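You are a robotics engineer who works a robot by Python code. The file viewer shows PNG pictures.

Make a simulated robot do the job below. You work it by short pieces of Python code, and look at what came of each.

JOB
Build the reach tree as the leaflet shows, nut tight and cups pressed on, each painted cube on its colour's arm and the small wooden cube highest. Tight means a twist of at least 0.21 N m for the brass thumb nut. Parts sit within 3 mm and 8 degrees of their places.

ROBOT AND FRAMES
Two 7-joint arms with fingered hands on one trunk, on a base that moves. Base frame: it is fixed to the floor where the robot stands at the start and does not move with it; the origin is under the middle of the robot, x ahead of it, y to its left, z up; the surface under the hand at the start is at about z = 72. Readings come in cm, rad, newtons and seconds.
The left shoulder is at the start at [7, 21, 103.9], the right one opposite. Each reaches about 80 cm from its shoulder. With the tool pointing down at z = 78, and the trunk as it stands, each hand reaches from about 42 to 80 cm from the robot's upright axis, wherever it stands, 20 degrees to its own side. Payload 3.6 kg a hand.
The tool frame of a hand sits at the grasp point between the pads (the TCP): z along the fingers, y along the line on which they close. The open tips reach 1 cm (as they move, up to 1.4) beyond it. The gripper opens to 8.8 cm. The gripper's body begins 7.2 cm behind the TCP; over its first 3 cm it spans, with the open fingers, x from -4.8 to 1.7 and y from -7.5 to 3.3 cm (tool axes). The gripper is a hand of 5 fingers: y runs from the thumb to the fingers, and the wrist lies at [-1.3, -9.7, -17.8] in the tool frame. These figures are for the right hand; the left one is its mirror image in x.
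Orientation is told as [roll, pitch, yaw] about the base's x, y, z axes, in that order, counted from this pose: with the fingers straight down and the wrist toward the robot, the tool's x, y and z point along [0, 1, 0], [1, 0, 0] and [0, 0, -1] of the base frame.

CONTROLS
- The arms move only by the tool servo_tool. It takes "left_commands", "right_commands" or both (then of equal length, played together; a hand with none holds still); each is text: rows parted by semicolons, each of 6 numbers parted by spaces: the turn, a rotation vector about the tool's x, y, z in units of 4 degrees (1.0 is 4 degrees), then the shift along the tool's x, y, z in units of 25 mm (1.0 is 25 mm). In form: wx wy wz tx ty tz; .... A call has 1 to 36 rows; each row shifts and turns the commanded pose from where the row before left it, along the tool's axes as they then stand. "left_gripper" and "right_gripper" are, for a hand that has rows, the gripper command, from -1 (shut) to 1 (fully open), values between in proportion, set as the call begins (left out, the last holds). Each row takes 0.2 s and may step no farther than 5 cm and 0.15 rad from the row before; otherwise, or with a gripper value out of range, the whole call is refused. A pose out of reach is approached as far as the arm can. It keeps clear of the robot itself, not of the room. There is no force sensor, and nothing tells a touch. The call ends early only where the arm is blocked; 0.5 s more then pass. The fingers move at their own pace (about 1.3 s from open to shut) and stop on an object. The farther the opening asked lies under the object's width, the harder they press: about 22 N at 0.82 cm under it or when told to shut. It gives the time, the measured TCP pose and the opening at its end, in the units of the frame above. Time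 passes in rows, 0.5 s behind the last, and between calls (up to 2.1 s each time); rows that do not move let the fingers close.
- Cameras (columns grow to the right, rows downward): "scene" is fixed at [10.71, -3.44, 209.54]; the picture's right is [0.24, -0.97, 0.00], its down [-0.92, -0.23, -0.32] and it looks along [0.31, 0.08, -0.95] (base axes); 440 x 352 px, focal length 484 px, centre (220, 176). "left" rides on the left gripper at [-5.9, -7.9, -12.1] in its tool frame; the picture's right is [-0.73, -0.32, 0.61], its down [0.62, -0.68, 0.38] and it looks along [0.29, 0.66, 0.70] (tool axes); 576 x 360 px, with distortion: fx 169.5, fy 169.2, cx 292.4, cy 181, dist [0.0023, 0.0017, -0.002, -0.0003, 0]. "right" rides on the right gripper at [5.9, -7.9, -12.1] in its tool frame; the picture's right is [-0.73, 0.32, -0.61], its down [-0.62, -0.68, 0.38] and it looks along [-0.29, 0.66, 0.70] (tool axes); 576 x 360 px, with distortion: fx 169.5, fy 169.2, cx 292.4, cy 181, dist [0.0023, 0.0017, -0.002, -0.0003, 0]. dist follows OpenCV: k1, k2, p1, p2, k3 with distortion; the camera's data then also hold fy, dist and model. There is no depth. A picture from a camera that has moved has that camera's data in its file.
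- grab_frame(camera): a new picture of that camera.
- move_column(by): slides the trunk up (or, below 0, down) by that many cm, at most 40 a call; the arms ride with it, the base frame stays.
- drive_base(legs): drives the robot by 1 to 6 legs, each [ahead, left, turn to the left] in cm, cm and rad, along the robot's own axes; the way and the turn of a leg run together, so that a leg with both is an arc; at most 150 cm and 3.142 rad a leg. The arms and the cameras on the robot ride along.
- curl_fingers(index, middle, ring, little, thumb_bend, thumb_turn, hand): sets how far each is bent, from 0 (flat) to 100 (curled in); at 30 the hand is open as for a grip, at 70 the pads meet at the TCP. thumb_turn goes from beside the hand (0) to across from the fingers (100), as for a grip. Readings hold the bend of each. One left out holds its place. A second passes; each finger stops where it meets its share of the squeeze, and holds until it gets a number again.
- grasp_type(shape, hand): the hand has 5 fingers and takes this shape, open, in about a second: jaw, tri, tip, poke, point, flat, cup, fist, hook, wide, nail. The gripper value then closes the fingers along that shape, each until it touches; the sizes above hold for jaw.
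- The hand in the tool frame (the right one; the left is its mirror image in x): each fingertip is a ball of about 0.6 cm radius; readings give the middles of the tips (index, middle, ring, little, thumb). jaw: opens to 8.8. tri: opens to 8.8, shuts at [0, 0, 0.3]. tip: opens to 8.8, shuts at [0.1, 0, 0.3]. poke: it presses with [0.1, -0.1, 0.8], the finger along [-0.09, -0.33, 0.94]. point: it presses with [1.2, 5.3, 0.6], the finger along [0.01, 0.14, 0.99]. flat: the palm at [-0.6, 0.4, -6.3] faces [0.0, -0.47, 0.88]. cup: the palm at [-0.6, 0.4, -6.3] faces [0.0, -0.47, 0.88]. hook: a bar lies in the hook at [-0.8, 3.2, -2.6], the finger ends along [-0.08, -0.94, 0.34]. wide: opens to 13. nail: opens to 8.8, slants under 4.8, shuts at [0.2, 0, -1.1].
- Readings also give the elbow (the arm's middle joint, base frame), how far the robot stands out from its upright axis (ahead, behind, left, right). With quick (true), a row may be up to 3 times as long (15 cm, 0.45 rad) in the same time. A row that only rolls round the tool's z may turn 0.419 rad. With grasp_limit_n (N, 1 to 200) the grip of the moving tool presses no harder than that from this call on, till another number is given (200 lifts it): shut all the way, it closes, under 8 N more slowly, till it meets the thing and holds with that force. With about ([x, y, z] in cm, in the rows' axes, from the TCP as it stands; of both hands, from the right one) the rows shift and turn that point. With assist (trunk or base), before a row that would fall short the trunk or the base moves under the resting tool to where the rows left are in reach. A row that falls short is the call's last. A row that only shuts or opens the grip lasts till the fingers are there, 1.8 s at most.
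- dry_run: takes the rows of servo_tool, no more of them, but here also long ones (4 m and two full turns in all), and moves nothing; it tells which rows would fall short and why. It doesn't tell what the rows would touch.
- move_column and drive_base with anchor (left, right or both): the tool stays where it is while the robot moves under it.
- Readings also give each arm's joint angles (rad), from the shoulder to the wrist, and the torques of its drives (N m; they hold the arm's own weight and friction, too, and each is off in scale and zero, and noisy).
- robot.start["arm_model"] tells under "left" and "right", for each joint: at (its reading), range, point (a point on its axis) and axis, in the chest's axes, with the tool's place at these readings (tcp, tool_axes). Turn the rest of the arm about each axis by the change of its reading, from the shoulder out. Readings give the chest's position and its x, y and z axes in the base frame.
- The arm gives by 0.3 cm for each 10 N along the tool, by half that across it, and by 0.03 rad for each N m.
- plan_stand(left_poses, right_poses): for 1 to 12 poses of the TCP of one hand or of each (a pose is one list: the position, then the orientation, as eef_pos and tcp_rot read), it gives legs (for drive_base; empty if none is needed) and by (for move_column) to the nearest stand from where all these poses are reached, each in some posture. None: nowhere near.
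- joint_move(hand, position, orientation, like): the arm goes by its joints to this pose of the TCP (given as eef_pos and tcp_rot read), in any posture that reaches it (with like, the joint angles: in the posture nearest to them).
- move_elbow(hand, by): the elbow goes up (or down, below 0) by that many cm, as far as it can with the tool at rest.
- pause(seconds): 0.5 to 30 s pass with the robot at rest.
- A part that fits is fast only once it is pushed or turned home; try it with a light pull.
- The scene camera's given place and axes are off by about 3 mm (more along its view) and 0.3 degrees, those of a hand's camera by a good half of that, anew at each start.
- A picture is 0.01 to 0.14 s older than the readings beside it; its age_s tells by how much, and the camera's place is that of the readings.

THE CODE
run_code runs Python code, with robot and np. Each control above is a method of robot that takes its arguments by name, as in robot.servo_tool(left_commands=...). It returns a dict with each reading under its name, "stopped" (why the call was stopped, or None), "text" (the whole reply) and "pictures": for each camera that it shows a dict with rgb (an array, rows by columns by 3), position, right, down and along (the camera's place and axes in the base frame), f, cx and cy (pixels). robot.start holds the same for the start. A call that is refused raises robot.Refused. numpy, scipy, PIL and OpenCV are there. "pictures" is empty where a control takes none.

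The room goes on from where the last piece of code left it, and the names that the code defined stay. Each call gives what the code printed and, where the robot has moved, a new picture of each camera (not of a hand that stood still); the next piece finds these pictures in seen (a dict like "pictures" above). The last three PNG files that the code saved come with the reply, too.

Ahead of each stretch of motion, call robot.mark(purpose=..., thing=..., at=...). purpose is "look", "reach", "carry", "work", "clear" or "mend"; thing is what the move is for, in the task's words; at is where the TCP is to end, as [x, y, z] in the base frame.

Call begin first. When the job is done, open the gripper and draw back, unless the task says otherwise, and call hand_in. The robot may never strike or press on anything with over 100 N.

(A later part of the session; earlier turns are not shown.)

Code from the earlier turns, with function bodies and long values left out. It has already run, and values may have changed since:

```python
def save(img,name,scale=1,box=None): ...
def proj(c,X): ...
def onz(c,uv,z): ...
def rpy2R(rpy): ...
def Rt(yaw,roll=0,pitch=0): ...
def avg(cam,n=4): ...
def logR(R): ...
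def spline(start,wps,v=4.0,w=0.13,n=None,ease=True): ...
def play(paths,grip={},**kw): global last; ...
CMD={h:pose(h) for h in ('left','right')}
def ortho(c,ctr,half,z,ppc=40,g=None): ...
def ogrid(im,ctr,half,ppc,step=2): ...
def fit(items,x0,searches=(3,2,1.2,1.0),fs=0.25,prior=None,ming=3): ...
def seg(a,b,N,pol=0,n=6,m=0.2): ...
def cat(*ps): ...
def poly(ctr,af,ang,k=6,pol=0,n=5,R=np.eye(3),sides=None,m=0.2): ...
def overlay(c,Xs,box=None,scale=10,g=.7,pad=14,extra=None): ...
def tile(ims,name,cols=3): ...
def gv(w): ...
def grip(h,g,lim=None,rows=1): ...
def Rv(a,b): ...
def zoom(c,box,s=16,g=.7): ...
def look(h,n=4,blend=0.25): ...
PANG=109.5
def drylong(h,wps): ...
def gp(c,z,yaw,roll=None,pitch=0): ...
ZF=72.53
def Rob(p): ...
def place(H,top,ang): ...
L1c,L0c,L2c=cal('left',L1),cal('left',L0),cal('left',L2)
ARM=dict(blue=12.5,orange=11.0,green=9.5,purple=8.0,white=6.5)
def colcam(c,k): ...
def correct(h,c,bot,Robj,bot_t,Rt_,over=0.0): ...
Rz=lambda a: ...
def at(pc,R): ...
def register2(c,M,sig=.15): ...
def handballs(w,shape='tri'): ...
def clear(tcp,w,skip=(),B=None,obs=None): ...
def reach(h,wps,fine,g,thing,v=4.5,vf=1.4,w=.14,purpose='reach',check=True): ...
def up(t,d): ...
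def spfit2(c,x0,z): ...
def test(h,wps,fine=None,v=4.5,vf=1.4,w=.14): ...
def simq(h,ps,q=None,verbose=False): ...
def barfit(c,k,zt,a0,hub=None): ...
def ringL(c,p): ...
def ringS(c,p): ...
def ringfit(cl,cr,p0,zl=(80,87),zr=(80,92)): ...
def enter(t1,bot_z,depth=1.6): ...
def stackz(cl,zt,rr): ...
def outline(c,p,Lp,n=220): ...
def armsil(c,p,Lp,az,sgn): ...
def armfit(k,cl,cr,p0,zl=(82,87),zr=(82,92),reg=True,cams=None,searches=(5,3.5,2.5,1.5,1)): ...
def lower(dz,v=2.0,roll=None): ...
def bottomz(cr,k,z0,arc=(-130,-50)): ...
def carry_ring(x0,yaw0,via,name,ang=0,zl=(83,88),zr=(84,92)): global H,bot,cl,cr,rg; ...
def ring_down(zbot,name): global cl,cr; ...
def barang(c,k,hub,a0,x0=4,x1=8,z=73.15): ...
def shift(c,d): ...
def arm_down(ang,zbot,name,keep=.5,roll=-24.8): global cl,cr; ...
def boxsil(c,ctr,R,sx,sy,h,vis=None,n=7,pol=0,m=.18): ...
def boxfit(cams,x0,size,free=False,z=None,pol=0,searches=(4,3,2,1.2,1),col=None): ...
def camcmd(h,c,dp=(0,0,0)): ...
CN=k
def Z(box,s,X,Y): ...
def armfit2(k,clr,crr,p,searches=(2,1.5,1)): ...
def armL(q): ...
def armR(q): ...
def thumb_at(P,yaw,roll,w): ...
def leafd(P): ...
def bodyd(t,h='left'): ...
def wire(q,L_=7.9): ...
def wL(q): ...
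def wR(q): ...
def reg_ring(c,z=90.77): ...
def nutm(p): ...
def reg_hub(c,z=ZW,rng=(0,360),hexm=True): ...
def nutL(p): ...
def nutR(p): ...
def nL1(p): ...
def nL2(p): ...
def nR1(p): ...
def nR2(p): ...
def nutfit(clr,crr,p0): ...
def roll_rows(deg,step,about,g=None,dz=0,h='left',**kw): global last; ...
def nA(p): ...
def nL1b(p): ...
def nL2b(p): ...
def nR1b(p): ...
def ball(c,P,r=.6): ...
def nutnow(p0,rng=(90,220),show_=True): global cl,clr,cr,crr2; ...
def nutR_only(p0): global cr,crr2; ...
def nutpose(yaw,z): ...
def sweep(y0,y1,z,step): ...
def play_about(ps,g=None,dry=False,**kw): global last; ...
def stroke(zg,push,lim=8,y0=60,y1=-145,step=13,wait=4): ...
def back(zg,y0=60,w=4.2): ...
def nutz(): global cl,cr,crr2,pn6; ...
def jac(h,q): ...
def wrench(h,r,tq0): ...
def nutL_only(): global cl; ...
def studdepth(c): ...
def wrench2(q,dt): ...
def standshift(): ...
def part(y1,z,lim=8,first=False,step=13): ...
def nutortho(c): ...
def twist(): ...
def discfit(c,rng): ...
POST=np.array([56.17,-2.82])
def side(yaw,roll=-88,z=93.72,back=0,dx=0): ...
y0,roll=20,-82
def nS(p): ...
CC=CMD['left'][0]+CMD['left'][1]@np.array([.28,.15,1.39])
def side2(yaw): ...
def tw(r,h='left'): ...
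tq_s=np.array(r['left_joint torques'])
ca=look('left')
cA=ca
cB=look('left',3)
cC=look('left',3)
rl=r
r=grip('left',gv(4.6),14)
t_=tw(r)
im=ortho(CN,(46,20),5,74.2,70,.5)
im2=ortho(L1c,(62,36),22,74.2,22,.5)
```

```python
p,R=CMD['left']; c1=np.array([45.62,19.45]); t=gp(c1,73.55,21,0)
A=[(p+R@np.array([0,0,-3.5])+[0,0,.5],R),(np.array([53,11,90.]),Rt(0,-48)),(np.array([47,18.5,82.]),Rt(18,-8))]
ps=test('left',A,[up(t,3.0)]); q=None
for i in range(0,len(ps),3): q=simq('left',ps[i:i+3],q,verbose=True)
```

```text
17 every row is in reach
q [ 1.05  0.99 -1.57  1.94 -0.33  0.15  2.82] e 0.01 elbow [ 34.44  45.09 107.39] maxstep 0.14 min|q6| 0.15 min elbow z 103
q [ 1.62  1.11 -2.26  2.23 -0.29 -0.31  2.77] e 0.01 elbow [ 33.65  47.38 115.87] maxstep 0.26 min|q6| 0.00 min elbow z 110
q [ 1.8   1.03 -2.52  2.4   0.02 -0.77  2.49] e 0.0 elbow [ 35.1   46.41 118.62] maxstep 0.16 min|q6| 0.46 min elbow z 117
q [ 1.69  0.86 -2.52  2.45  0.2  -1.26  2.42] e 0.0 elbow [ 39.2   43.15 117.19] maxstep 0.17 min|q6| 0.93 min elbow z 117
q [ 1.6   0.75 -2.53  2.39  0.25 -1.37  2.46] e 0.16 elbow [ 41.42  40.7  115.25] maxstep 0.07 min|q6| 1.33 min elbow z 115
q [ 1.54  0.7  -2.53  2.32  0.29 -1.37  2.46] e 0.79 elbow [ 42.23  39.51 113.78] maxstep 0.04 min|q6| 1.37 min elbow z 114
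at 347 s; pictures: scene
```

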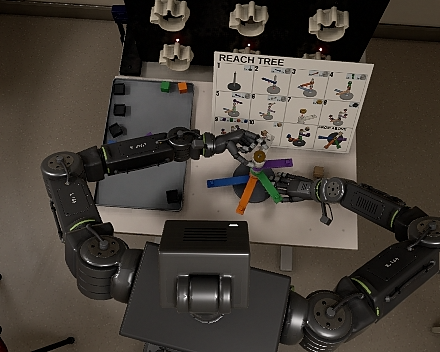

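```python
def pegxy(k,ang=None):
    a=np.radians(PANG+60*['blue','orange','green','purple','white'].index(k) if ang is None else ang); return np.array(POST)+ARM[k]*np.array([np.cos(a),np.sin(a)])
ZB={k:75.52+.6+3.81*i for i,k in enumerate(['blue','orange','green','purple','white'])}; print(ZB)
extra=[t,up(t,5),gp(pegxy('blue'),81.5,19.5,0),gp(pegxy('blue'),77,19.5,0)]
x=drylong('left',A+extra)
if 'every row' in x['text']:
    robot.mark(purpose='reach',thing='cup',at=[round(float(v),1) for v in t[0]])
    r=reach('left',A,[up(t,3.0)],None,None,vf=1.8)
    r=robot.grasp_type(shape='tri',hand='left'); last=r; print(r['left_fingertips'])
    cl=look('left'); k=camcmd('left',cl,(0,0,.1))
    f,its=boxfit([k],(*c1,21),(3.25,1.7),free=True,pol=1); print(f[:3])
    im=ortho(k,c1,4,74.2,90,.5); tile([overlay(k,its[0][1](f[0])[0],scale=12,g=.5),ogrid(im,c1,4,90,1)],'o.png',2)
```

```text
{'blue': 76.11999999999999, 'orange': 79.92999999999999, 'green': 83.74, 'purple': 87.54999999999998, 'white': 91.35999999999999}
every row is in reach
17 rows: every row is in reach
left pos [46.01 19.39 76.85] rpy [-0.5  0.3 21. ] err [ 0.34 -0.08  0.  ] [-0.6  0.2  0. ] open 4.68 q [ 1.59  0.65 -2.56  2.35  0.31 -1.41  2.53]
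t 351.0 stopped None chest [10.89, -0.0, 115.98]
  elbow [42.88, 38.43, 113.83] tips [[-0.05, 2.95, 0.27], [0.72, -0.36, -3.97], [0.01, -2.94, 0.31]]
[[-0.72, 4.92, 0.24], [0.8, 4.43, 0.32], [2.1, -0.57, -4.63], [3.11, -0.7, -5.25], [0.01, -4.86, 0.25]]
left cam-pose vs cmd [ 0.38  0.16 -0.09] [-0.6   0.31 -0.13]
(array([45.4 , 19.21, 21.55,  3.18,  2.29]), 0.13319919490890683, 33)
at 352 s; pictures: scene, left, o.png
```

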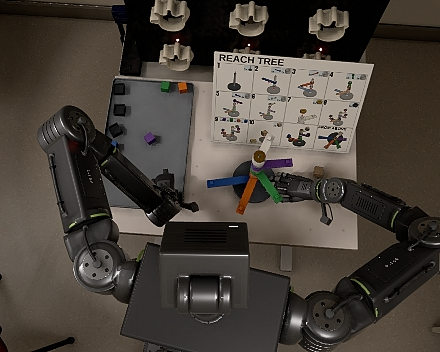

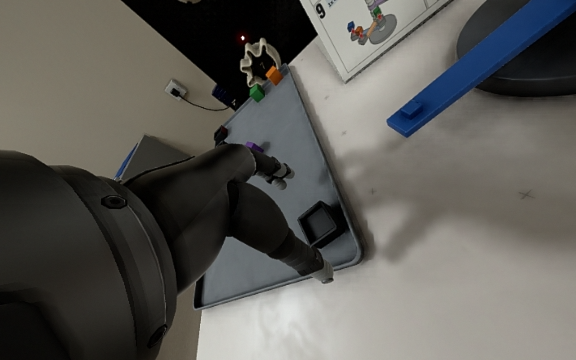

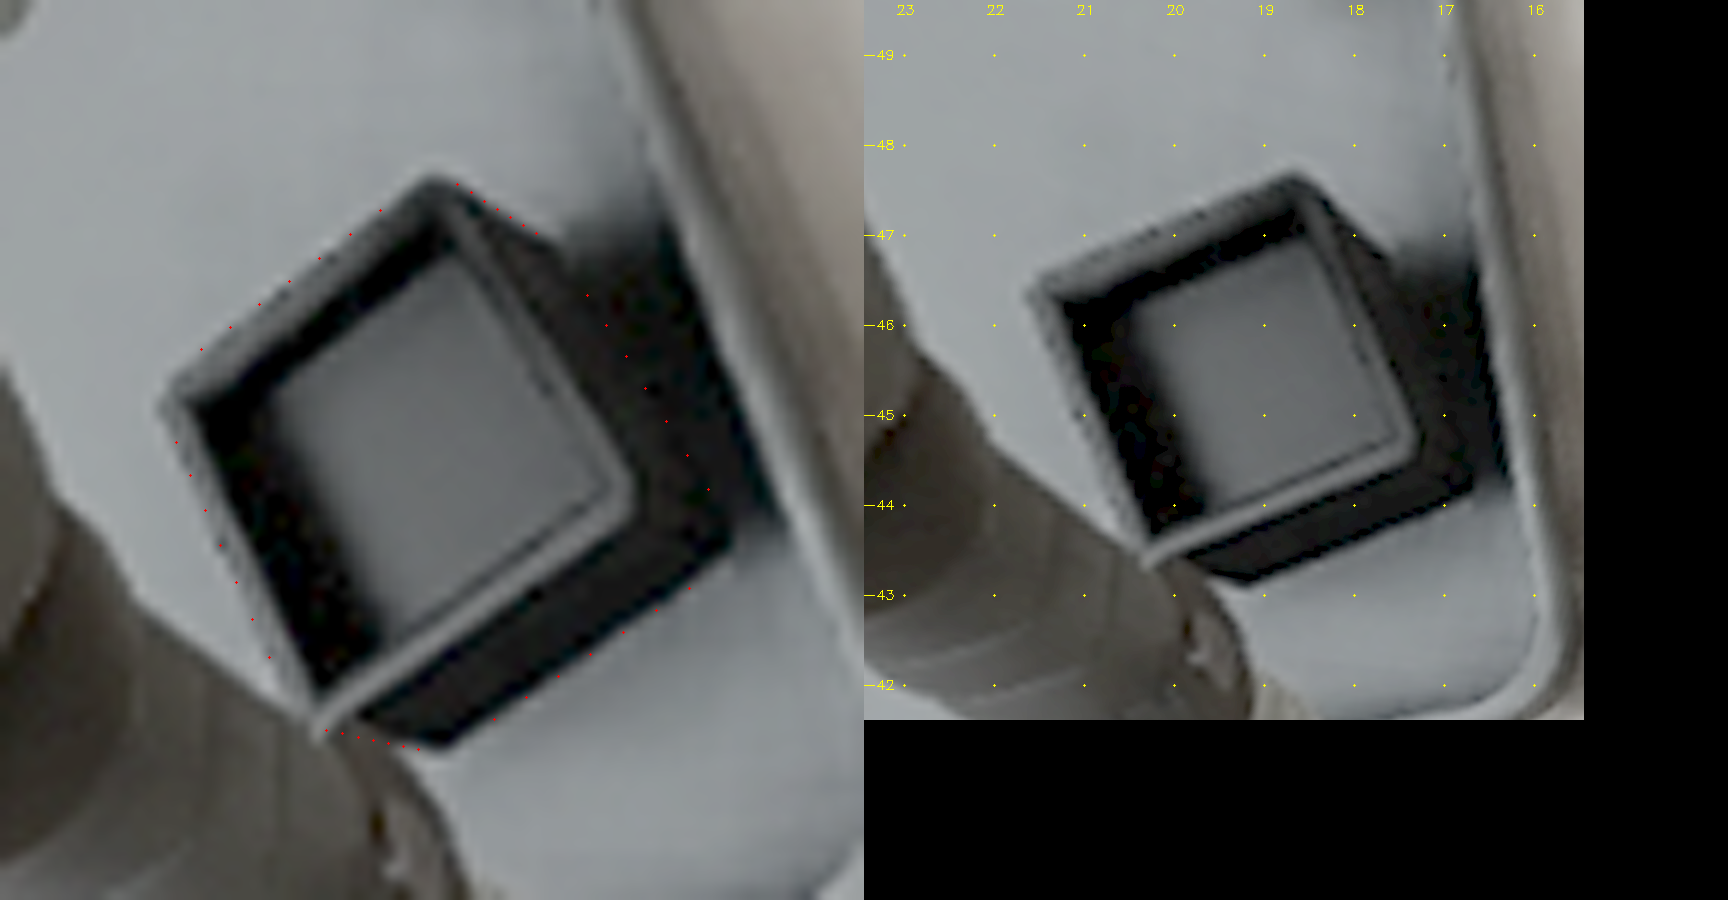

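```python
CK1=k
def cupm(c,bot,R,S,Hc,Si,Hf,parts='tibf',n=8):
    d=R.T@(c['position']-bot); near=[i for i in range(4) if np.dot(d[:2],[np.cos(i*np.pi/2),np.sin(i*np.pi/2)])>S/2]; far=[i for i in range(4) if i not in near]; top=bot+R[:,2]*Hc; o=[]
    if 't' in parts: o+=[poly(top,S,0,k=4,pol=1,n=n,R=R,sides=far),poly(top,S,0,k=4,pol=-1,n=n,R=R,sides=near)]
    if 'i' in parts: o+=[poly(top,Si,0,k=4,pol=1,n=n,R=R,sides=far)]
    if 'b' in parts: o+=[poly(bot,S,0,k=4,pol=0,n=n,R=R,sides=near)]
    if 'f' in parts: o+=[poly(bot+R[:,2]*Hf,Si,0,k=4,pol=-1,n=n,R=R,sides=far,m=.3)]
    return cat(*o)
f=fit([(k,lambda p:cupm(k,np.r_[p[:2],ZF],Rz(p[2]),*p[3:7]))],[45.4,19.21,21.5,3.18,2.25,2.65,1.0],(2.5,2,1.5,1),fs=.4,ming=1.5); print(f[:3]); p=f[0]
f2=fit([(CN,lambda q:cupm(CN,np.r_[q[:2],ZF],Rz(q[2]),q[3],q[4],2.65,1,'tb'))],[45.6,19.6,21.5,3.18,2.2],(4,3,2,1.5,1),fs=.4,ming=1); print(f2[:3]); q=f2[0]
tile([overlay(k,cupm(k,np.r_[p[:2],ZF],Rz(p[2]),*p[3:7])[0],scale=12,g=.5),overlay(CN,cupm(CN,np.r_[q[:2],ZF],Rz(q[2]),q[3],q[4],2.65,1,'tb')[0],scale=9,g=.4)],'o.png',2)
```

```text
(array([45.45, 19.33, 22.12,  3.36,  1.97,  3.36,  0.67]), 0.06474789105936221, 72)
(array([45.56, 19.43, 22.3 ,  3.37,  2.04]), 0.06055260001587488, 35)
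at 352 s; pictures: o.png
```

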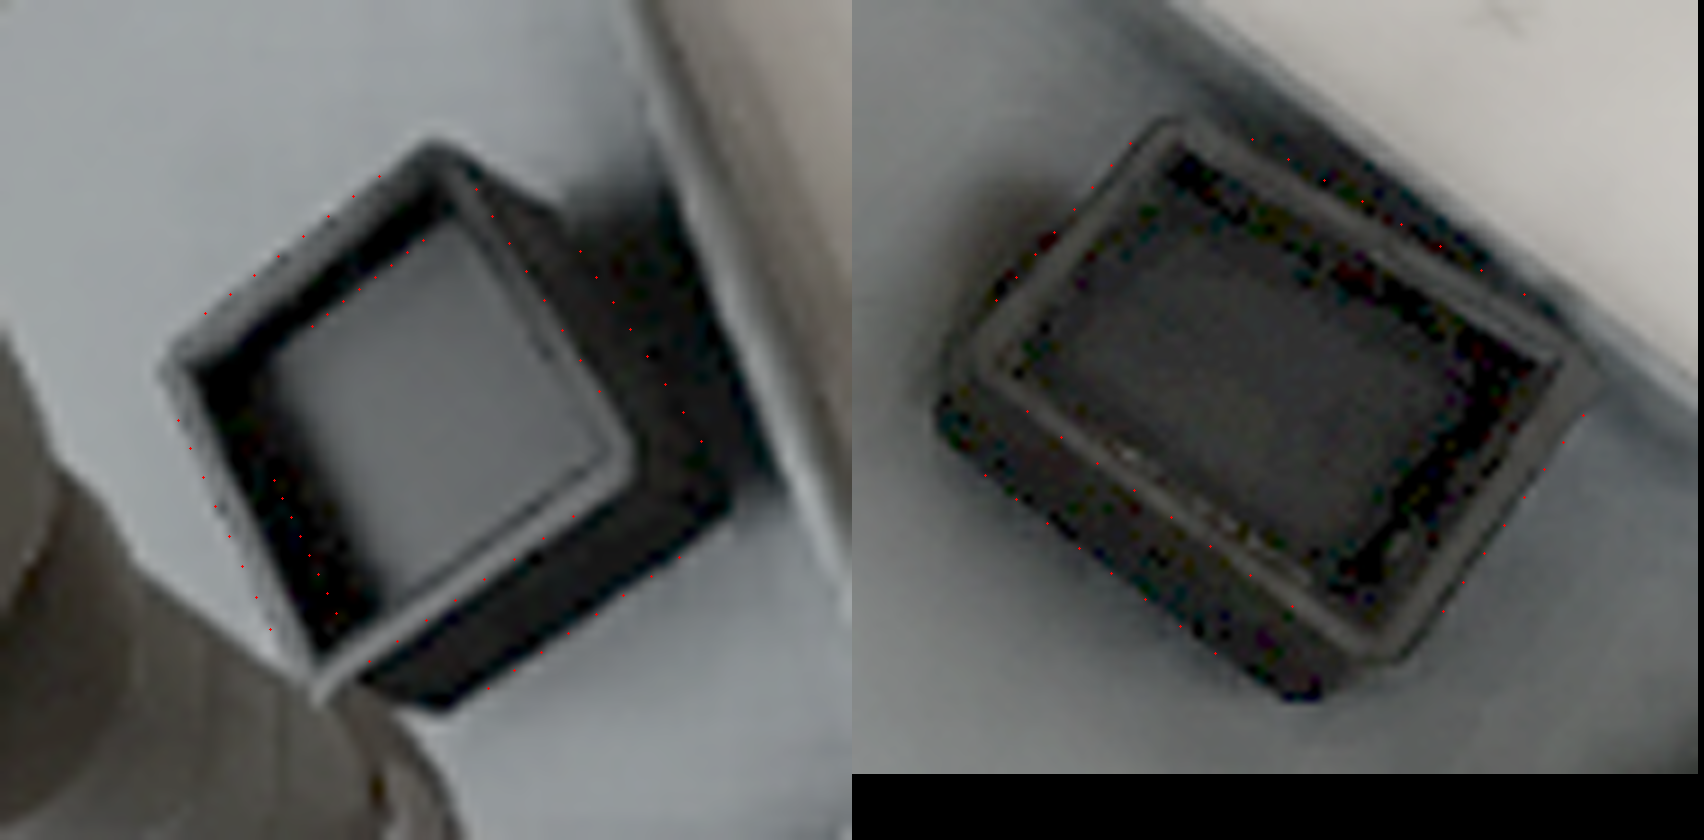

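```python
SC,HC=3.3,2.0
c1=p[:2].copy(); t=gp(c1,73.68,21.5,0)
r=play({'left':[up(t,2.7),up(t,2.3),up(t,1.6),up(t,.7),t]},{'left':gv(4.15)}); print(r['left_fingertips'])
r=grip('left',-1,14)
c2=look('left'); k2=camcmd('left',c2,(0,0,.05))
def cupfit(c,x0,z,parts='tb',searches=(2.5,2,1.5,1),pol=None):
    return fit([(c,lambda p:cupm(c,np.r_[p[:2],z],Rz(p[2]),SC,HC,2.75,1.15,parts))],x0,searches,fs=.4,ming=1.5)
f=cupfit(k2,[*c1,22],ZF,'ti'); print(f[:3]); q=f[0]
save(overlay(k2,cupm(k2,np.r_[q[:2],ZF],Rz(q[2]),SC,HC,2.75,1.15,'tibf')[0],scale=13,g=.45),'o.png')
```

```text
left pos [45.75 19.3  74.06] rpy [-0.6  0.  21.5] err [ 0.26 -0.05  0.08] [-0.5 -0.2  0. ] open 4.23 q [ 1.45  0.61 -2.55  2.24  0.24 -1.42  2.57]
t 354.0 stopped None chest [10.89, 0.0, 116.96]
[[-0.65, 2.66, 0.44], [0.77, 2.63, 0.33], [2.1, -0.57, -4.63], [3.11, -0.7, -5.25], [0.03, -2.81, 0.37]]
left pos [45.72 19.28 74.05] rpy [-0.6  0.  21.5] err [ 0.23 -0.07  0.07] [-0.5 -0.2  0. ] open 2.89 q [ 1.45  0.61 -2.55  2.24  0.24 -1.42  2.57]
t 355.3 stopped None chest [10.89, -0.02, 116.95]
  tips [[-0.77, 2.01, 0.33], [0.66, 2.08, 0.3], [2.06, -0.57, -4.88], [3.01, -0.7, -5.38], [0.0, -2.13, 0.2]]
left cam-pose vs cmd [ 0.23 -0.02 -0.03] [-0.55 -0.2   0.06]
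(array([45.68, 19.43, 22.74]), 0.15810669260438215, 37)
at 355 s; pictures: scene, left, o.png
```

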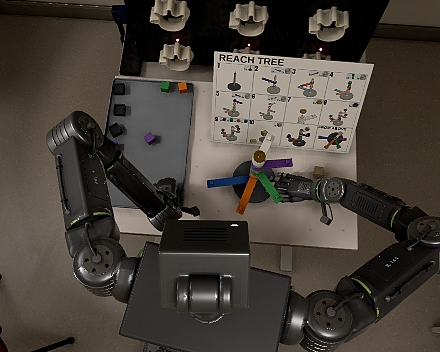

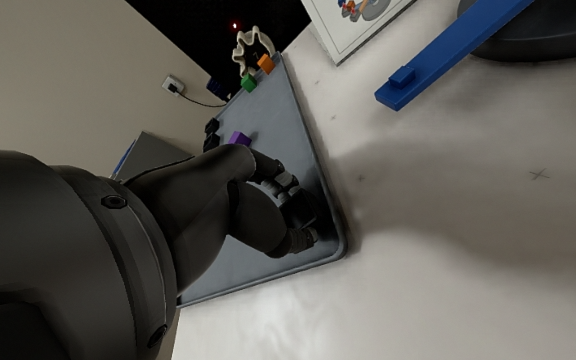

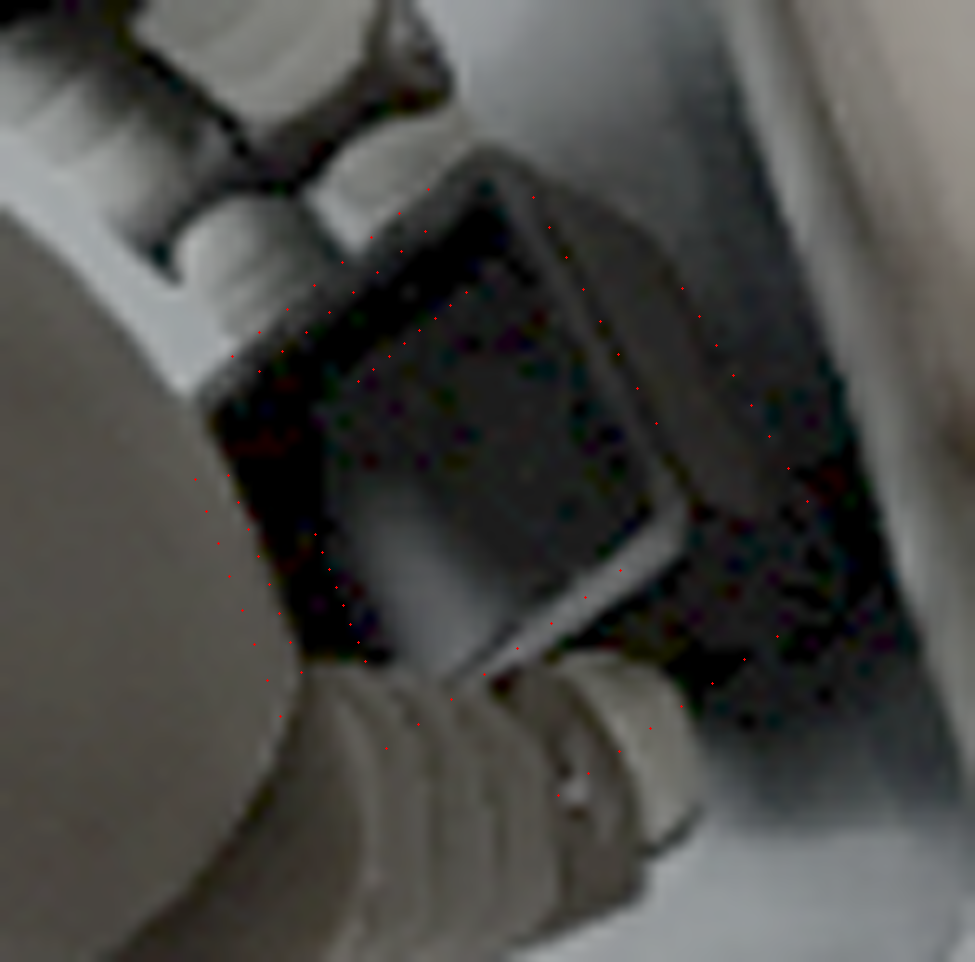

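```python
PH=0.78
def barm(c,p,k,z=None,x0=-5,sides=(1,-1),end=True):
    z=ZB[k] if z is None else z; R=Rz(p[2]); o_=np.r_[p[:2],z]; d=R.T@(c['position']-o_); o=[]
    for s in sides:
        zz=-.6 if d[1]*s>1.05 else 0; o.append(seg(o_+R@[x0,s*1.06,zz],o_+R@[1.2,s*1.06,zz],R@[0,s,0],-1,16,0))
    zz=-.6 if d[0]>1.4 else 0
    if end: o.append(seg(o_+R@[1.4,.85,zz],o_+R@[1.4,-.85,zz],R[:,0],-1,8,0))
    return cat(*o)
def pegwire(p,k):
    R=Rz(p[2]); o_=np.r_[p[:2],ZB[k]]; return np.vstack([poly(o_+[0,0,PH],.9,p[2],k=4,m=0)[0],poly(o_,.9,p[2],k=4,m=0)[0]])
for c in (CK1,k2):
    fb=fit([(colcam(c,'blue'),lambda p:barm(c,p,'blue'))],[*pegxy('blue'),109.5],(5,3,2,1.5,1),fs=.4); print(fb[:3])
pb=fb[0]; print(pegxy('blue'))
q=np.array([45.62,19.40,22.3])
H=(k2['tcp'][1].T@(np.r_[q[:2],ZF]-k2['tcp'][0]),k2['tcp'][1].T@Rz(q[2])); print(H[0])
tb=place(H,(*(pb[:2]),ZB['blue']+PH+2.2),pb[2]-90)
r=reach('left',[up(CMD['left'],4),place(H,(50,12.5,80),20),tb],None,None,'cup for the blue arm',v=3.2,purpose='carry')
if r:
    cl=look('left'); k=camcmd('left',cl,(0,0,.05)); cr=look('right',6)
    fb=fit([(colcam(k,'blue'),lambda p:barm(k,p,'blue',x0=-6))],pb,(3,2,1.5,1),fs=.4); print(fb[:3])
    b0=k['tcp'][0]+k['tcp'][1]@H[0]
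    tile([overlay(k,np.vstack([barm(k,fb[0],'blue')[0],pegwire(fb[0],'blue')]),scale=10,g=.5,box=(270,175,370,265),extra=cupm(k,b0,k['tcp'][1]@H[1],SC,HC,2.75,1.15,'tib')[0]),zoom(cr,(290,10,380,110),9,.5)],'o.png',2)
```

```text
(array([ 51.46,   8.89, 112.22]), 0.33116887761348685, 35)
(array([ 51.63,   8.98, 111.04]), 0.07890743263361373, 24)
[52.    8.96]
[0.01 0.14 1.5 ]
7 rows: every row is in reach
left pos [51.7   8.83 80.66] rpy [-0.7 -0.1 20.2] err [ 0.2  -0.11  0.06] [-0.4 -0.2 -0. ] open 2.79 q [ 1.64  0.31 -2.36  2.15  0.68 -1.39  2.52]
t 358.3 stopped None chest [11.0, -0.1, 117.23]
  elbow [47.58, 28.29, 117.59] tips [[-0.77, 1.89, 0.33], [0.66, 2.08, 0.3], [0.0, -2.13, 0.2]]
left cam-pose vs cmd [ 0.25  0.03 -0.  ] [-0.43 -0.12 -0.15]
right cam-pose vs cmd [0.13 0.3  0.68] [ 2.14 -0.81  0.07]
(array([ 51.67,   8.67, 110.96]), 0.14886693485882546, 32)
at 358 s; pictures: scene, left, o.png
```

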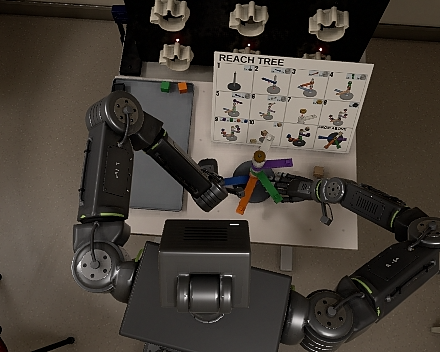

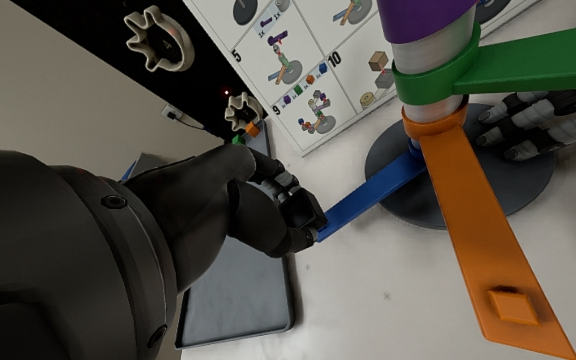

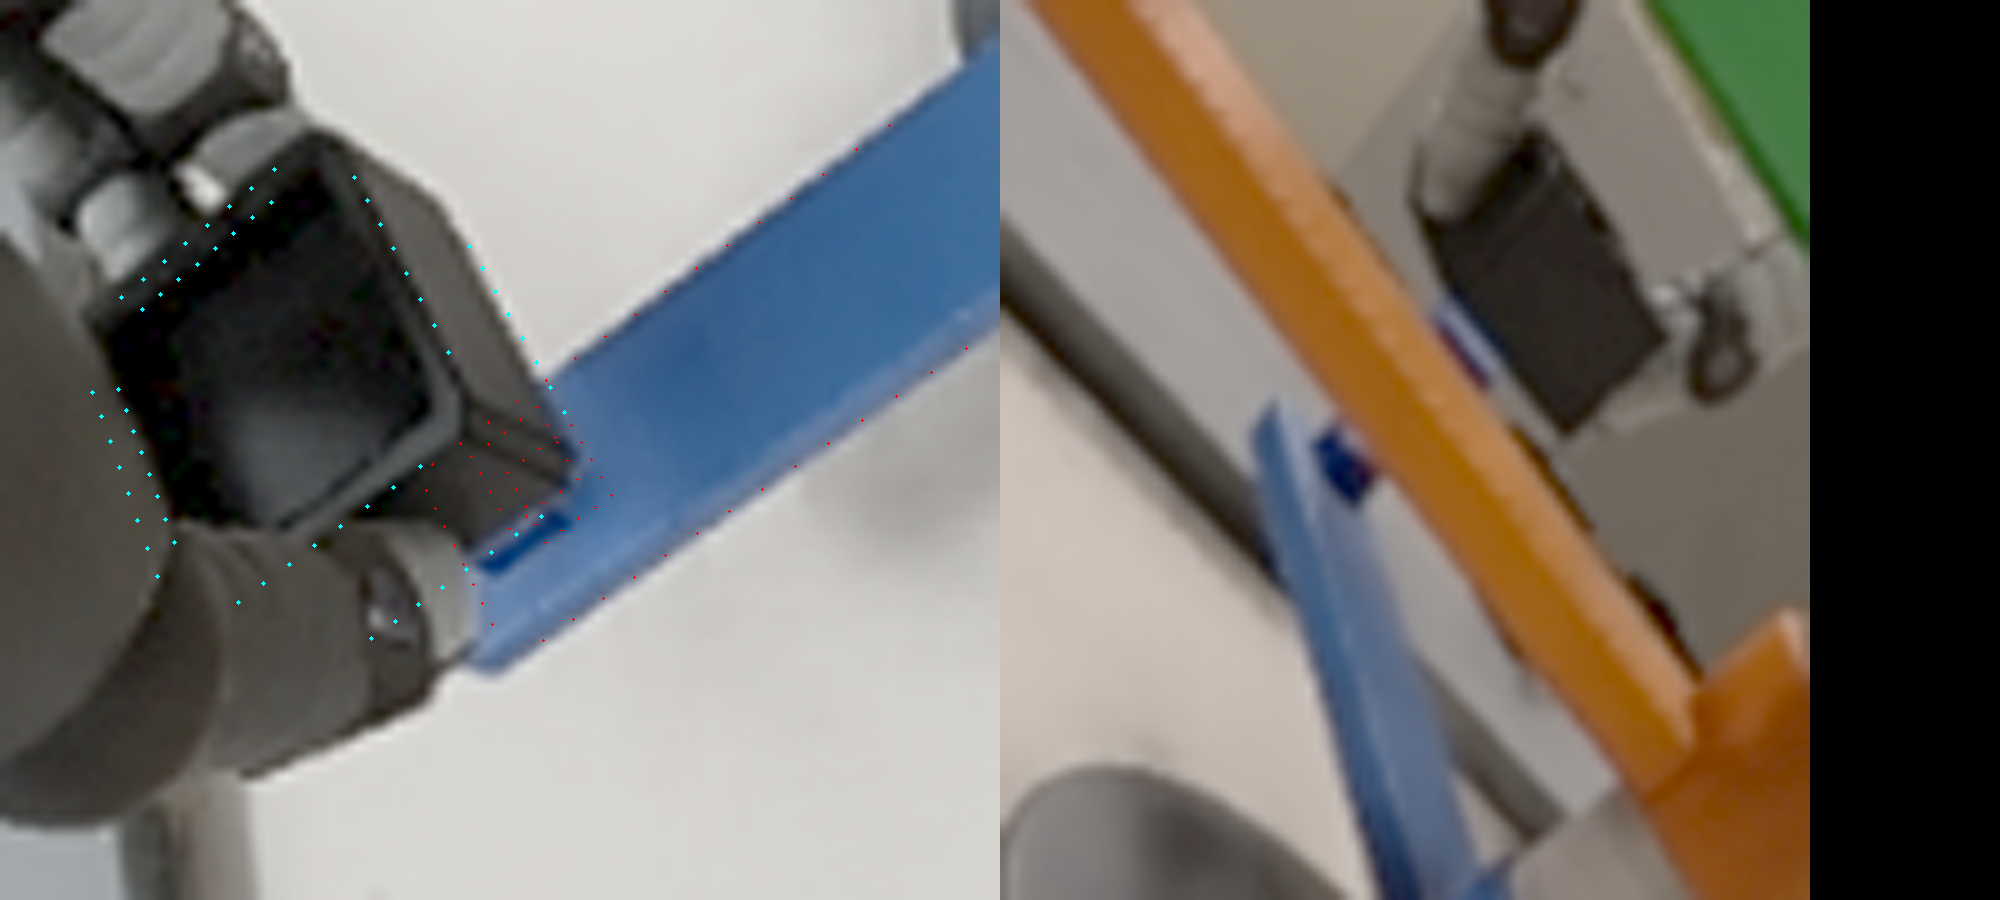

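```python
def cupedges(c,p,S=SC,Hc=HC):
    """p: bottom centre, tilt x,y, yaw = hand yaw convention (x axis along the closing line)"""
    R=Rob(p); b=np.array(p[:3]); T=lambda x,y,z:b+R@np.array([x,y,z]); h=S/2; X,Y=R[:,0],R[:,1]; hi=2.75/2
    return cat(seg(T(h,-1.3,Hc),T(h,1.3,Hc),X,1,12,0),             # far top, against the fingers
               seg(T(-1.3,-h,0),T(1.3,-h,0),-Y,1,12,0),             # side bottom, against the background
               seg(T(h-.04,-h+.04,.3),T(h-.04,-h+.04,Hc-.3),(X-Y)/1.414,1,7,0),  # upright corner
               seg(T(-h,-1.35,0),T(-h,-.6,0),-X,1,5,0),             # near bottom
               seg(T(-h,-1.3,Hc),T(-h,0.2,Hc),-X,-1,7,0),           # near top
               seg(T(-1.2,-hi,Hc),T(1.2,-hi,Hc),-Y,1,8,0),seg(T(-hi,-1.1,Hc),T(-hi,.5,Hc),-X,1,7,0))
def cupwire(p):
    R=Rob(p); b=np.array(p[:3]); return np.vstack([poly(b+R[:,2]*z,s,0,k=4,R=R,m=0,n=9)[0] for z,s in ((0,SC),(HC,SC),(HC,2.75))])
def cupinhand(k,b0,yaw,searches=(3,2.5,2,1.5,1)):
    Rk=k['tcp'][1]; zt=Rk.T@(b0-k['tcp'][0])
    f=fit([(k,lambda p:cupedges(k,p))],[*b0,0,0,yaw],searches,fs=.4,ming=1.0,prior=lambda p:np.r_[(p[2]-b0[2])/.1*.3,p[3:5]*.08]); print('cup',f[:3],'in tool',Rk.T@(f[0][:3]-k['tcp'][0])); return f[0]
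pc=cupinhand(k,b0,pb[2]-90)
foot=[onz(k,Z((270,175),10,*u),ZB['blue'])[:2] for u in ((482,575),(570,523))]; cor=onz(k,Z((270,175),10,495,675),ZB['blue']-.6)[:2]
Rb=Rz(111)[:2,:2]; print('peg from foot',np.mean(foot,0)-Rb@[0,.45],np.linalg.norm(foot[0]-foot[1]),'from corner',cor-Rb@[1.4,1.05])
fb=fit([(colcam(k,'blue'),lambda p:barm(k,p,'blue',x0=-7,end=False))],[51.6,8.9,111],(3,2,1.5,1),fs=.4,prior=lambda p:[(Rb[:,0]@(p[:2]-(cor-Rb@[1.4,1.05])))*20]); print(fb[:3],np.linalg.norm(fb[0][:2]-POST))
tile([overlay(k,cupedges(k,pc)[0],scale=13,g=.5,box=(272,180,342,250),extra=pegwire(fb[0],'blue')),overlay(cr,cupwire(pc),scale=13,g=.5,box=(312,15,372,75),extra=np.vstack([pegwire(fb[0],'blue'),barm(cr,fb[0],'blue')[0]]))],'o.png',2)
```

```text
cup (array([51.71,  9.04, 79.27,  2.3 , -0.63, 19.72]), 0.11396286009715699, 54) in tool [0.04 0.23 1.38]
peg from foot [51.49  9.33] 1.1616874189139088 from corner [51.48  9.11]
(array([ 51.5 ,   9.12, 110.98]), 0.11029027464367633, 28) 12.81606206098296
at 358 s; pictures: o.png
```

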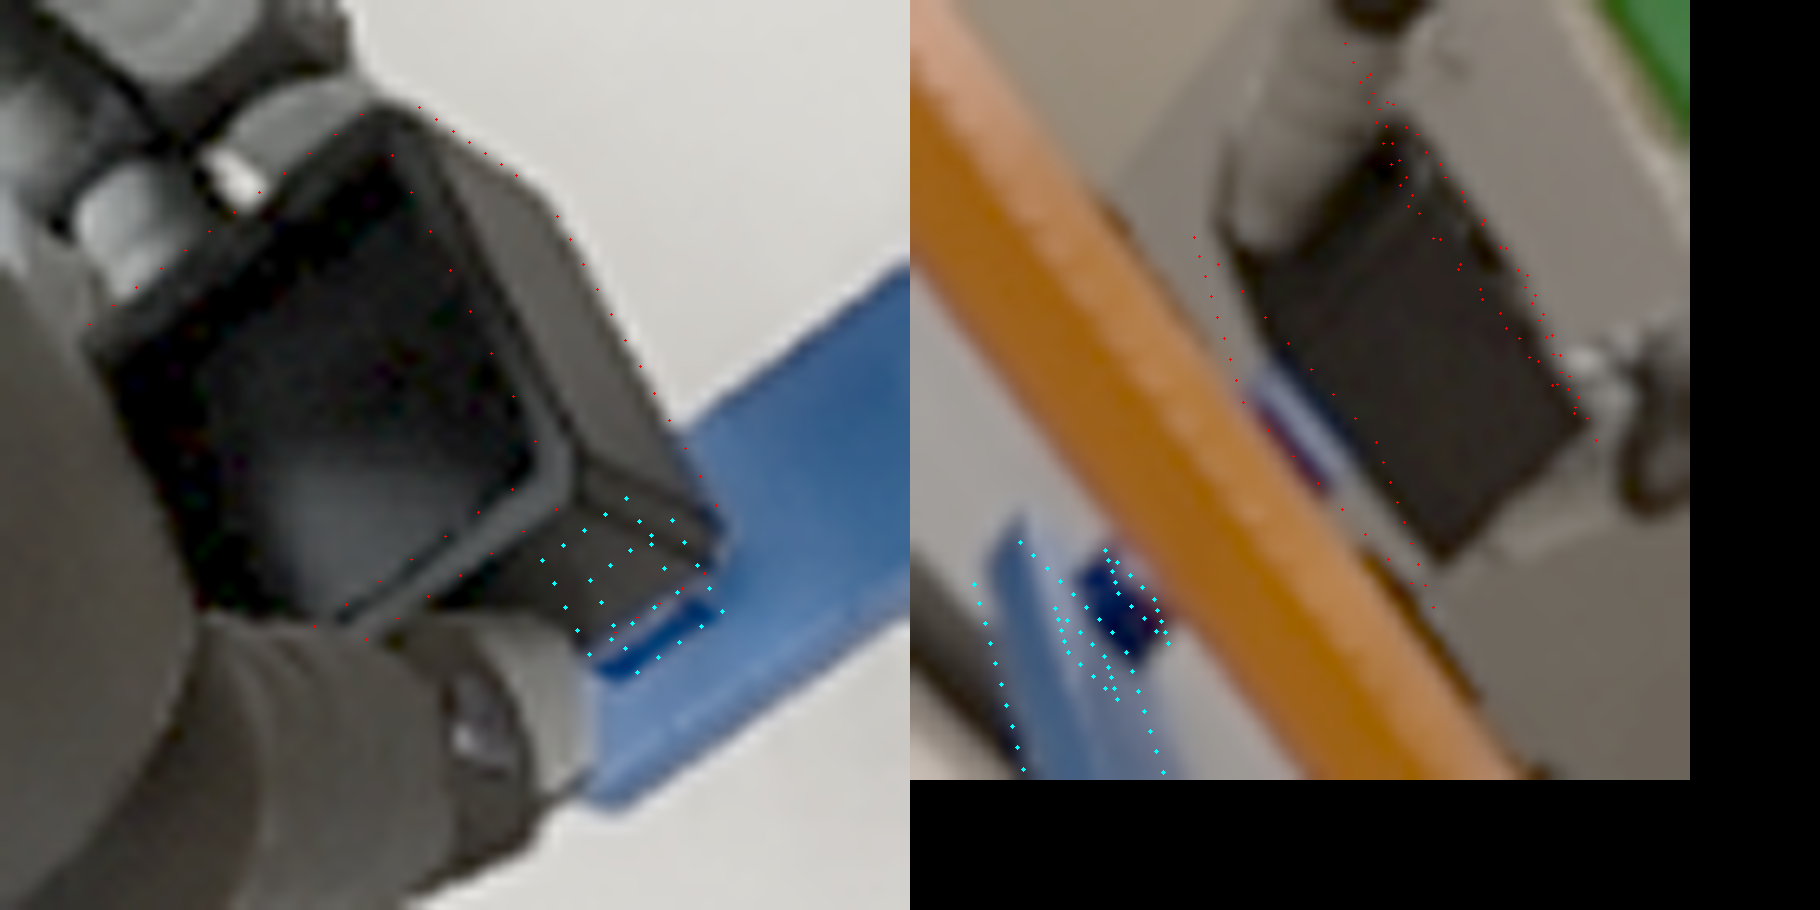

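```python
ims=[]
for c in (CK1,k2):
    fb_=fit([(colcam(c,'blue'),lambda p:barm(c,p,'blue'))],[51.55,8.95,111],(3,2,1.5,1),fs=.4); print(fb_[:3],c['position'])
    u=proj(c,np.r_[fb_[0][:2],76.3])[0].astype(int); ims.append(overlay(c,barm(c,fb_[0],'blue')[0],scale=13,g=.55,box=(u[0]-30,u[1]-28,u[0]+30,u[1]+36),extra=pegwire(fb_[0],'blue')))
tile(ims,'o.png',2)
f=fit([(k,lambda p:cupedges(k,p[:6],p[6],p[7]))],[*pc,3.25,1.9],(2,1.5,1),fs=.4,ming=1.0,prior=lambda p:np.r_[(p[2]-b0[2])/.05*.3,p[3:5]*.15]); print(f[:3])
```

```text
(array([ 51.43,   8.88, 110.82]), 0.12468239584286557, 34) [40.68 11.44 89.  ]
(array([ 51.63,   8.98, 111.04]), 0.07889497123519866, 24) [40.51 11.2  86.  ]
(array([51.26,  8.38, 80.37,  0.02, -0.59, 19.59,  3.08,  1.8 ]), 0.08170747074977355, 55)
at 358 s; pictures: o.png
```

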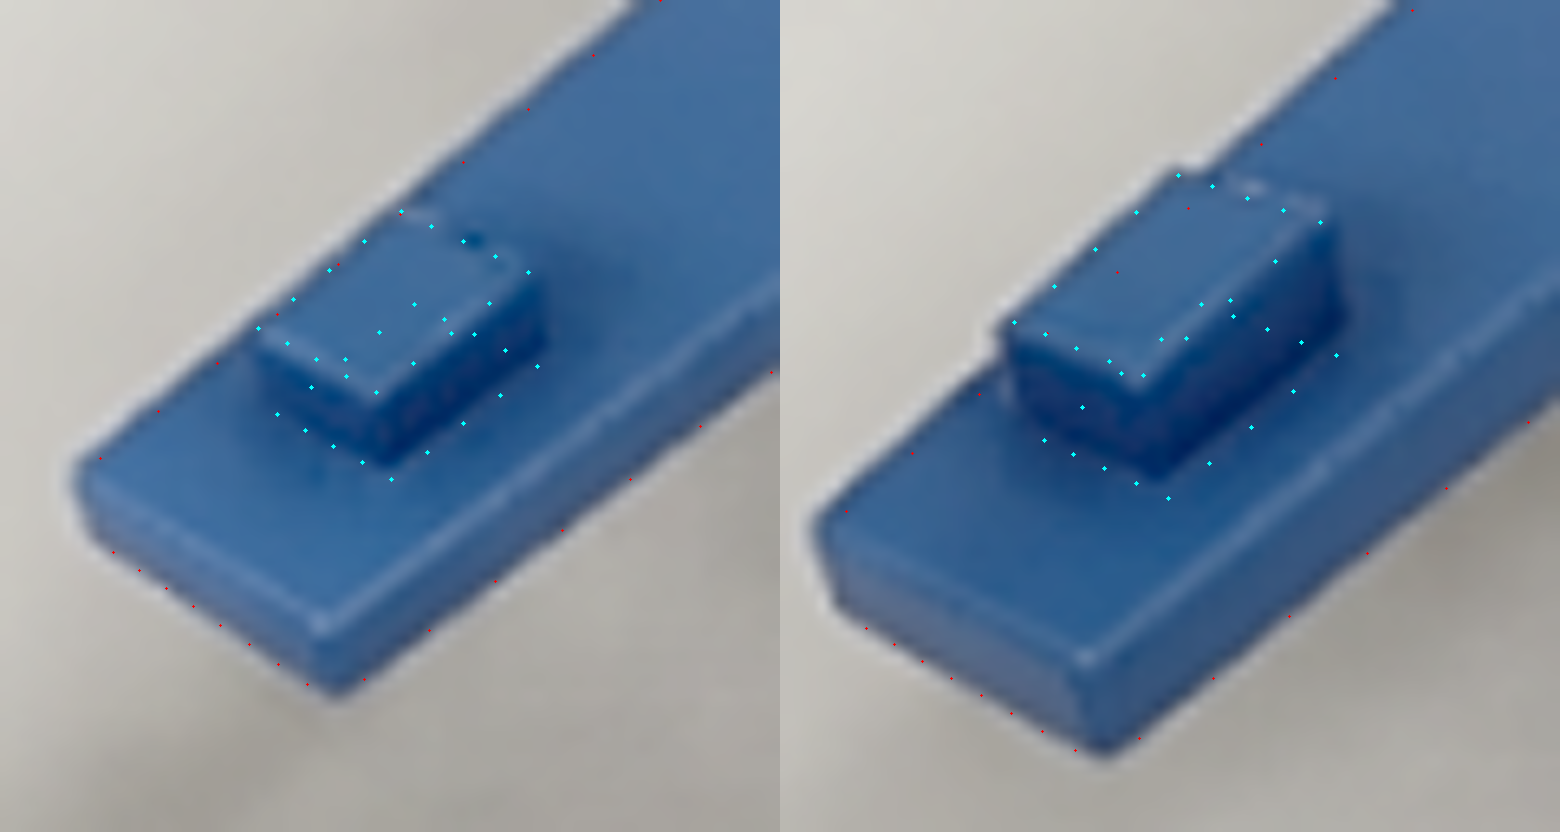

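```python
PH=.62; SC,HC=3.3,1.95
def cup_to(kk,pc,peg,ang,zb):
    return correct('left',kk,pc[:3],Rob(pc),np.r_[peg,zb],Rv(*(np.array(pc[3:5])*.3))@Rz(ang))
pc=np.array([51.75,9.11,79.15,0.5,-0.6,19.65])
t1=cup_to(k,pc,(51.48,9.17),21.0,ZB['blue']+1.6); tq_a=np.array(last['left_joint torques'])
robot.mark(purpose='carry',thing='cup for the blue arm',at=[round(float(v),1) for v in up(t1,-1.6)[0]])
r=play({'left':[t1,up(t1,-.6),up(t1,-.9),up(t1,-1.1),up(t1,-1.3)]}); print(r['left_fingertips'],r['left_joint torques'])
cl=look('left'); k3=camcmd('left',cl,(0,0,.05)); cr=look('right',6)
b1=k3['tcp'][0]+k3['tcp'][1]@(k['tcp'][1].T@(pc[:3]-k['tcp'][0])); print(b1)
tile([overlay(k3,cupedges(k3,np.r_[b1,0,0,21])[0],scale=11,g=.5,box=(272,180,352,250),extra=barm(k3,[51.5,9.12,111],'blue')[0]),zoom(cr,(305,30,365,90),13,.5)],'o.png',2)
```

```text
left pos [51.52  8.86 77.94] rpy [-0.5  0.5 21.7] err [ 0.27 -0.14  0.07] [-0.  -0.   0.1] open 2.78 q [ 1.59  0.28 -2.38  2.09  0.66 -1.38  2.55]
t 359.7 stopped None chest [10.99, -0.09, 116.72]
[[-0.77, 1.89, 0.33], [0.63, 1.89, 0.21], [2.23, -0.25, -5.52], [3.11, -0.43, -6.03], [0.0, -2.13, 0.2]] [11.29, -0.16, 4.6, 0.55, -0.28, -0.28, 0.05]
left cam-pose vs cmd [0.26 0.07 0.08] [-0.24 -0.11  0.07]
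right cam-pose vs cmd [0.16 0.32 0.7 ] [ 2.15 -0.87  0.14]
[51.48  9.17 76.42]
at 360 s; pictures: scene, left, o.png
```

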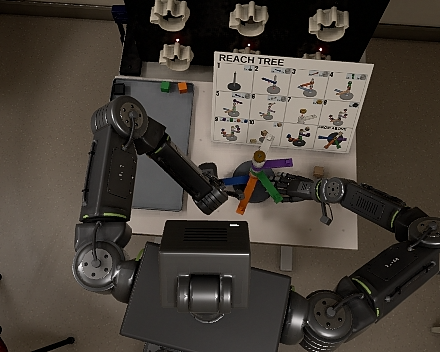

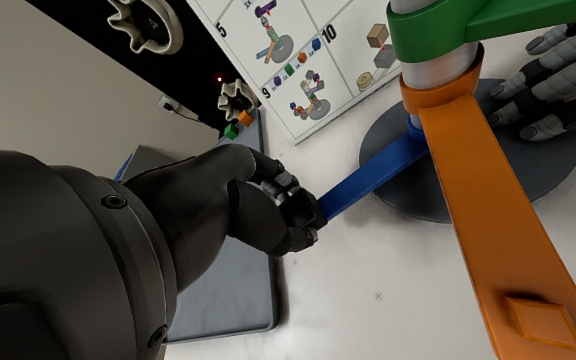

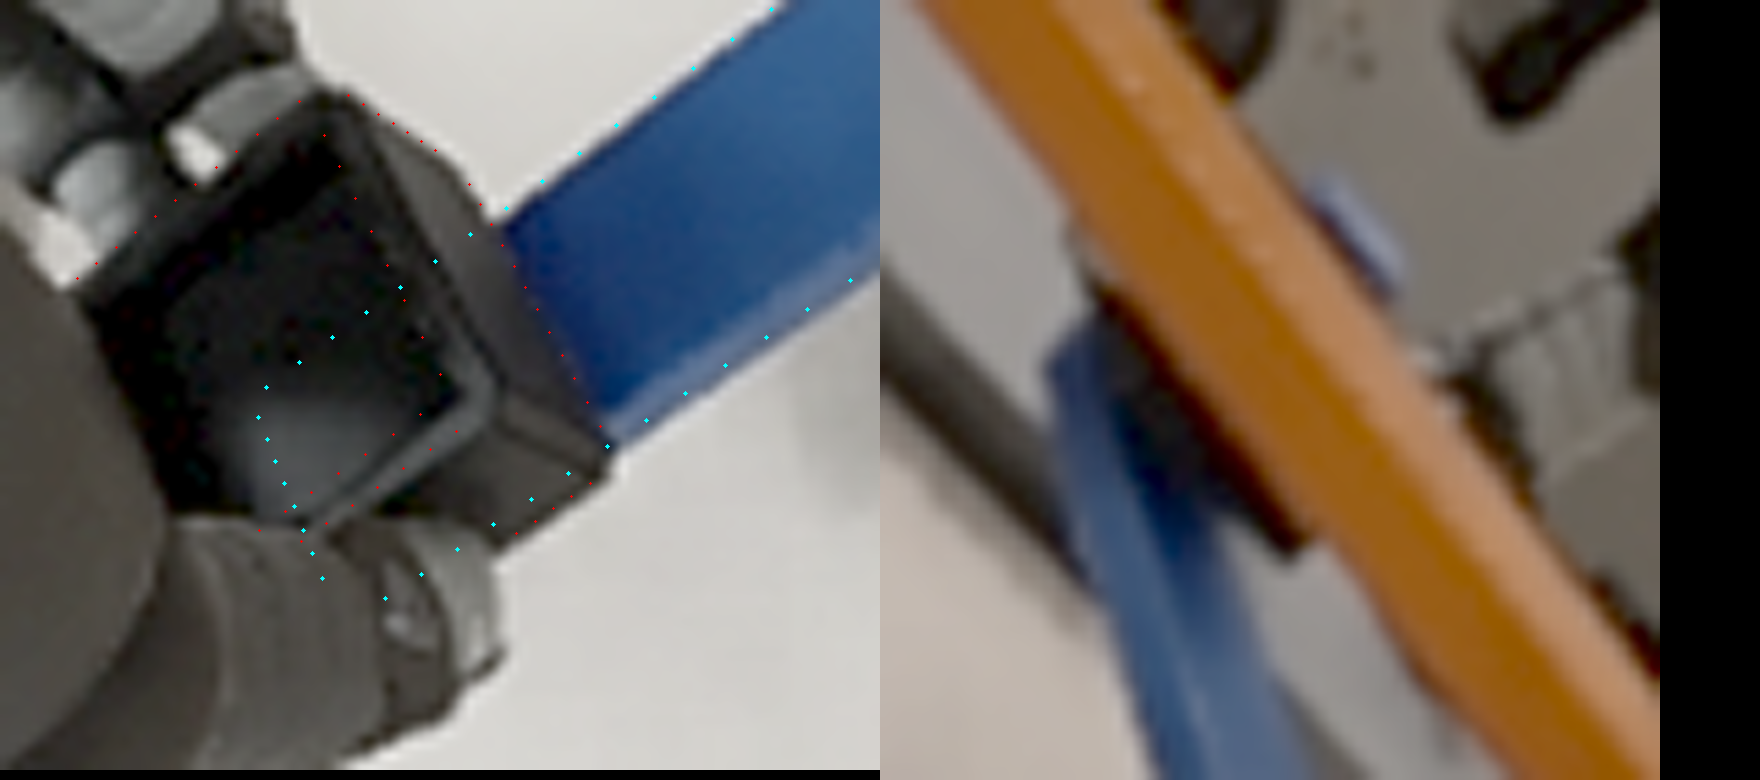

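```python
tq_a=np.array(r['left_joint torques']); t0=CMD['left']; refR=avg('right',2)['rgb'].astype(np.float32).mean(2)
robot.mark(purpose='work',thing='cup pressed on the blue arm',at=[round(float(v),1) for v in up(t0,-.7)[0]])
r=play({'left':[up(t0,-.15),up(t0,-.35),up(t0,-.55),up(t0,-.7)]},{'left':-1},grasp_limit_n=20); print(r['left_fingertips'],'exerted',wrench2(r['left_joint angles'],np.array(r['left_joint torques'])-tq_a),standshift())
cl=look('left',3); cr=look('right',4)
tile([zoom(cl,(272,180,352,250),11,.5),zoom(cr,(305,30,365,90),13,.5)],'o.png',2)
```

```text
left pos [51.58  8.89 77.57] rpy [-0.6  0.2 21.8] err [ 0.33 -0.11  0.4 ] [-0.  -0.4  0.2] open 2.58 q [ 1.58  0.28 -2.38  2.08  0.64 -1.38  2.56]
t 360.6 stopped None chest [10.95, -0.09, 116.7]
[[-0.77, 1.89, 0.33], [0.83, 1.95, 0.18], [2.02, -0.47, -5.5], [3.11, -0.43, -6.03], [-0.09, -1.93, 0.24]] exerted [-0.67  0.33 -8.52  0.09 -0.05  0.02] [array([-0. ,  0.1]), array([-0. ,  0.1]), array([0.3, 0.7]), array([0., 0.])]
left cam-pose vs cmd [ 0.28 -0.02  0.4 ] [-0.22 -0.41  0.1 ]
right cam-pose vs cmd [0.14 0.31 0.7 ] [ 2.11 -0.88  0.12]
at 361 s; pictures: scene, left, o.png
```

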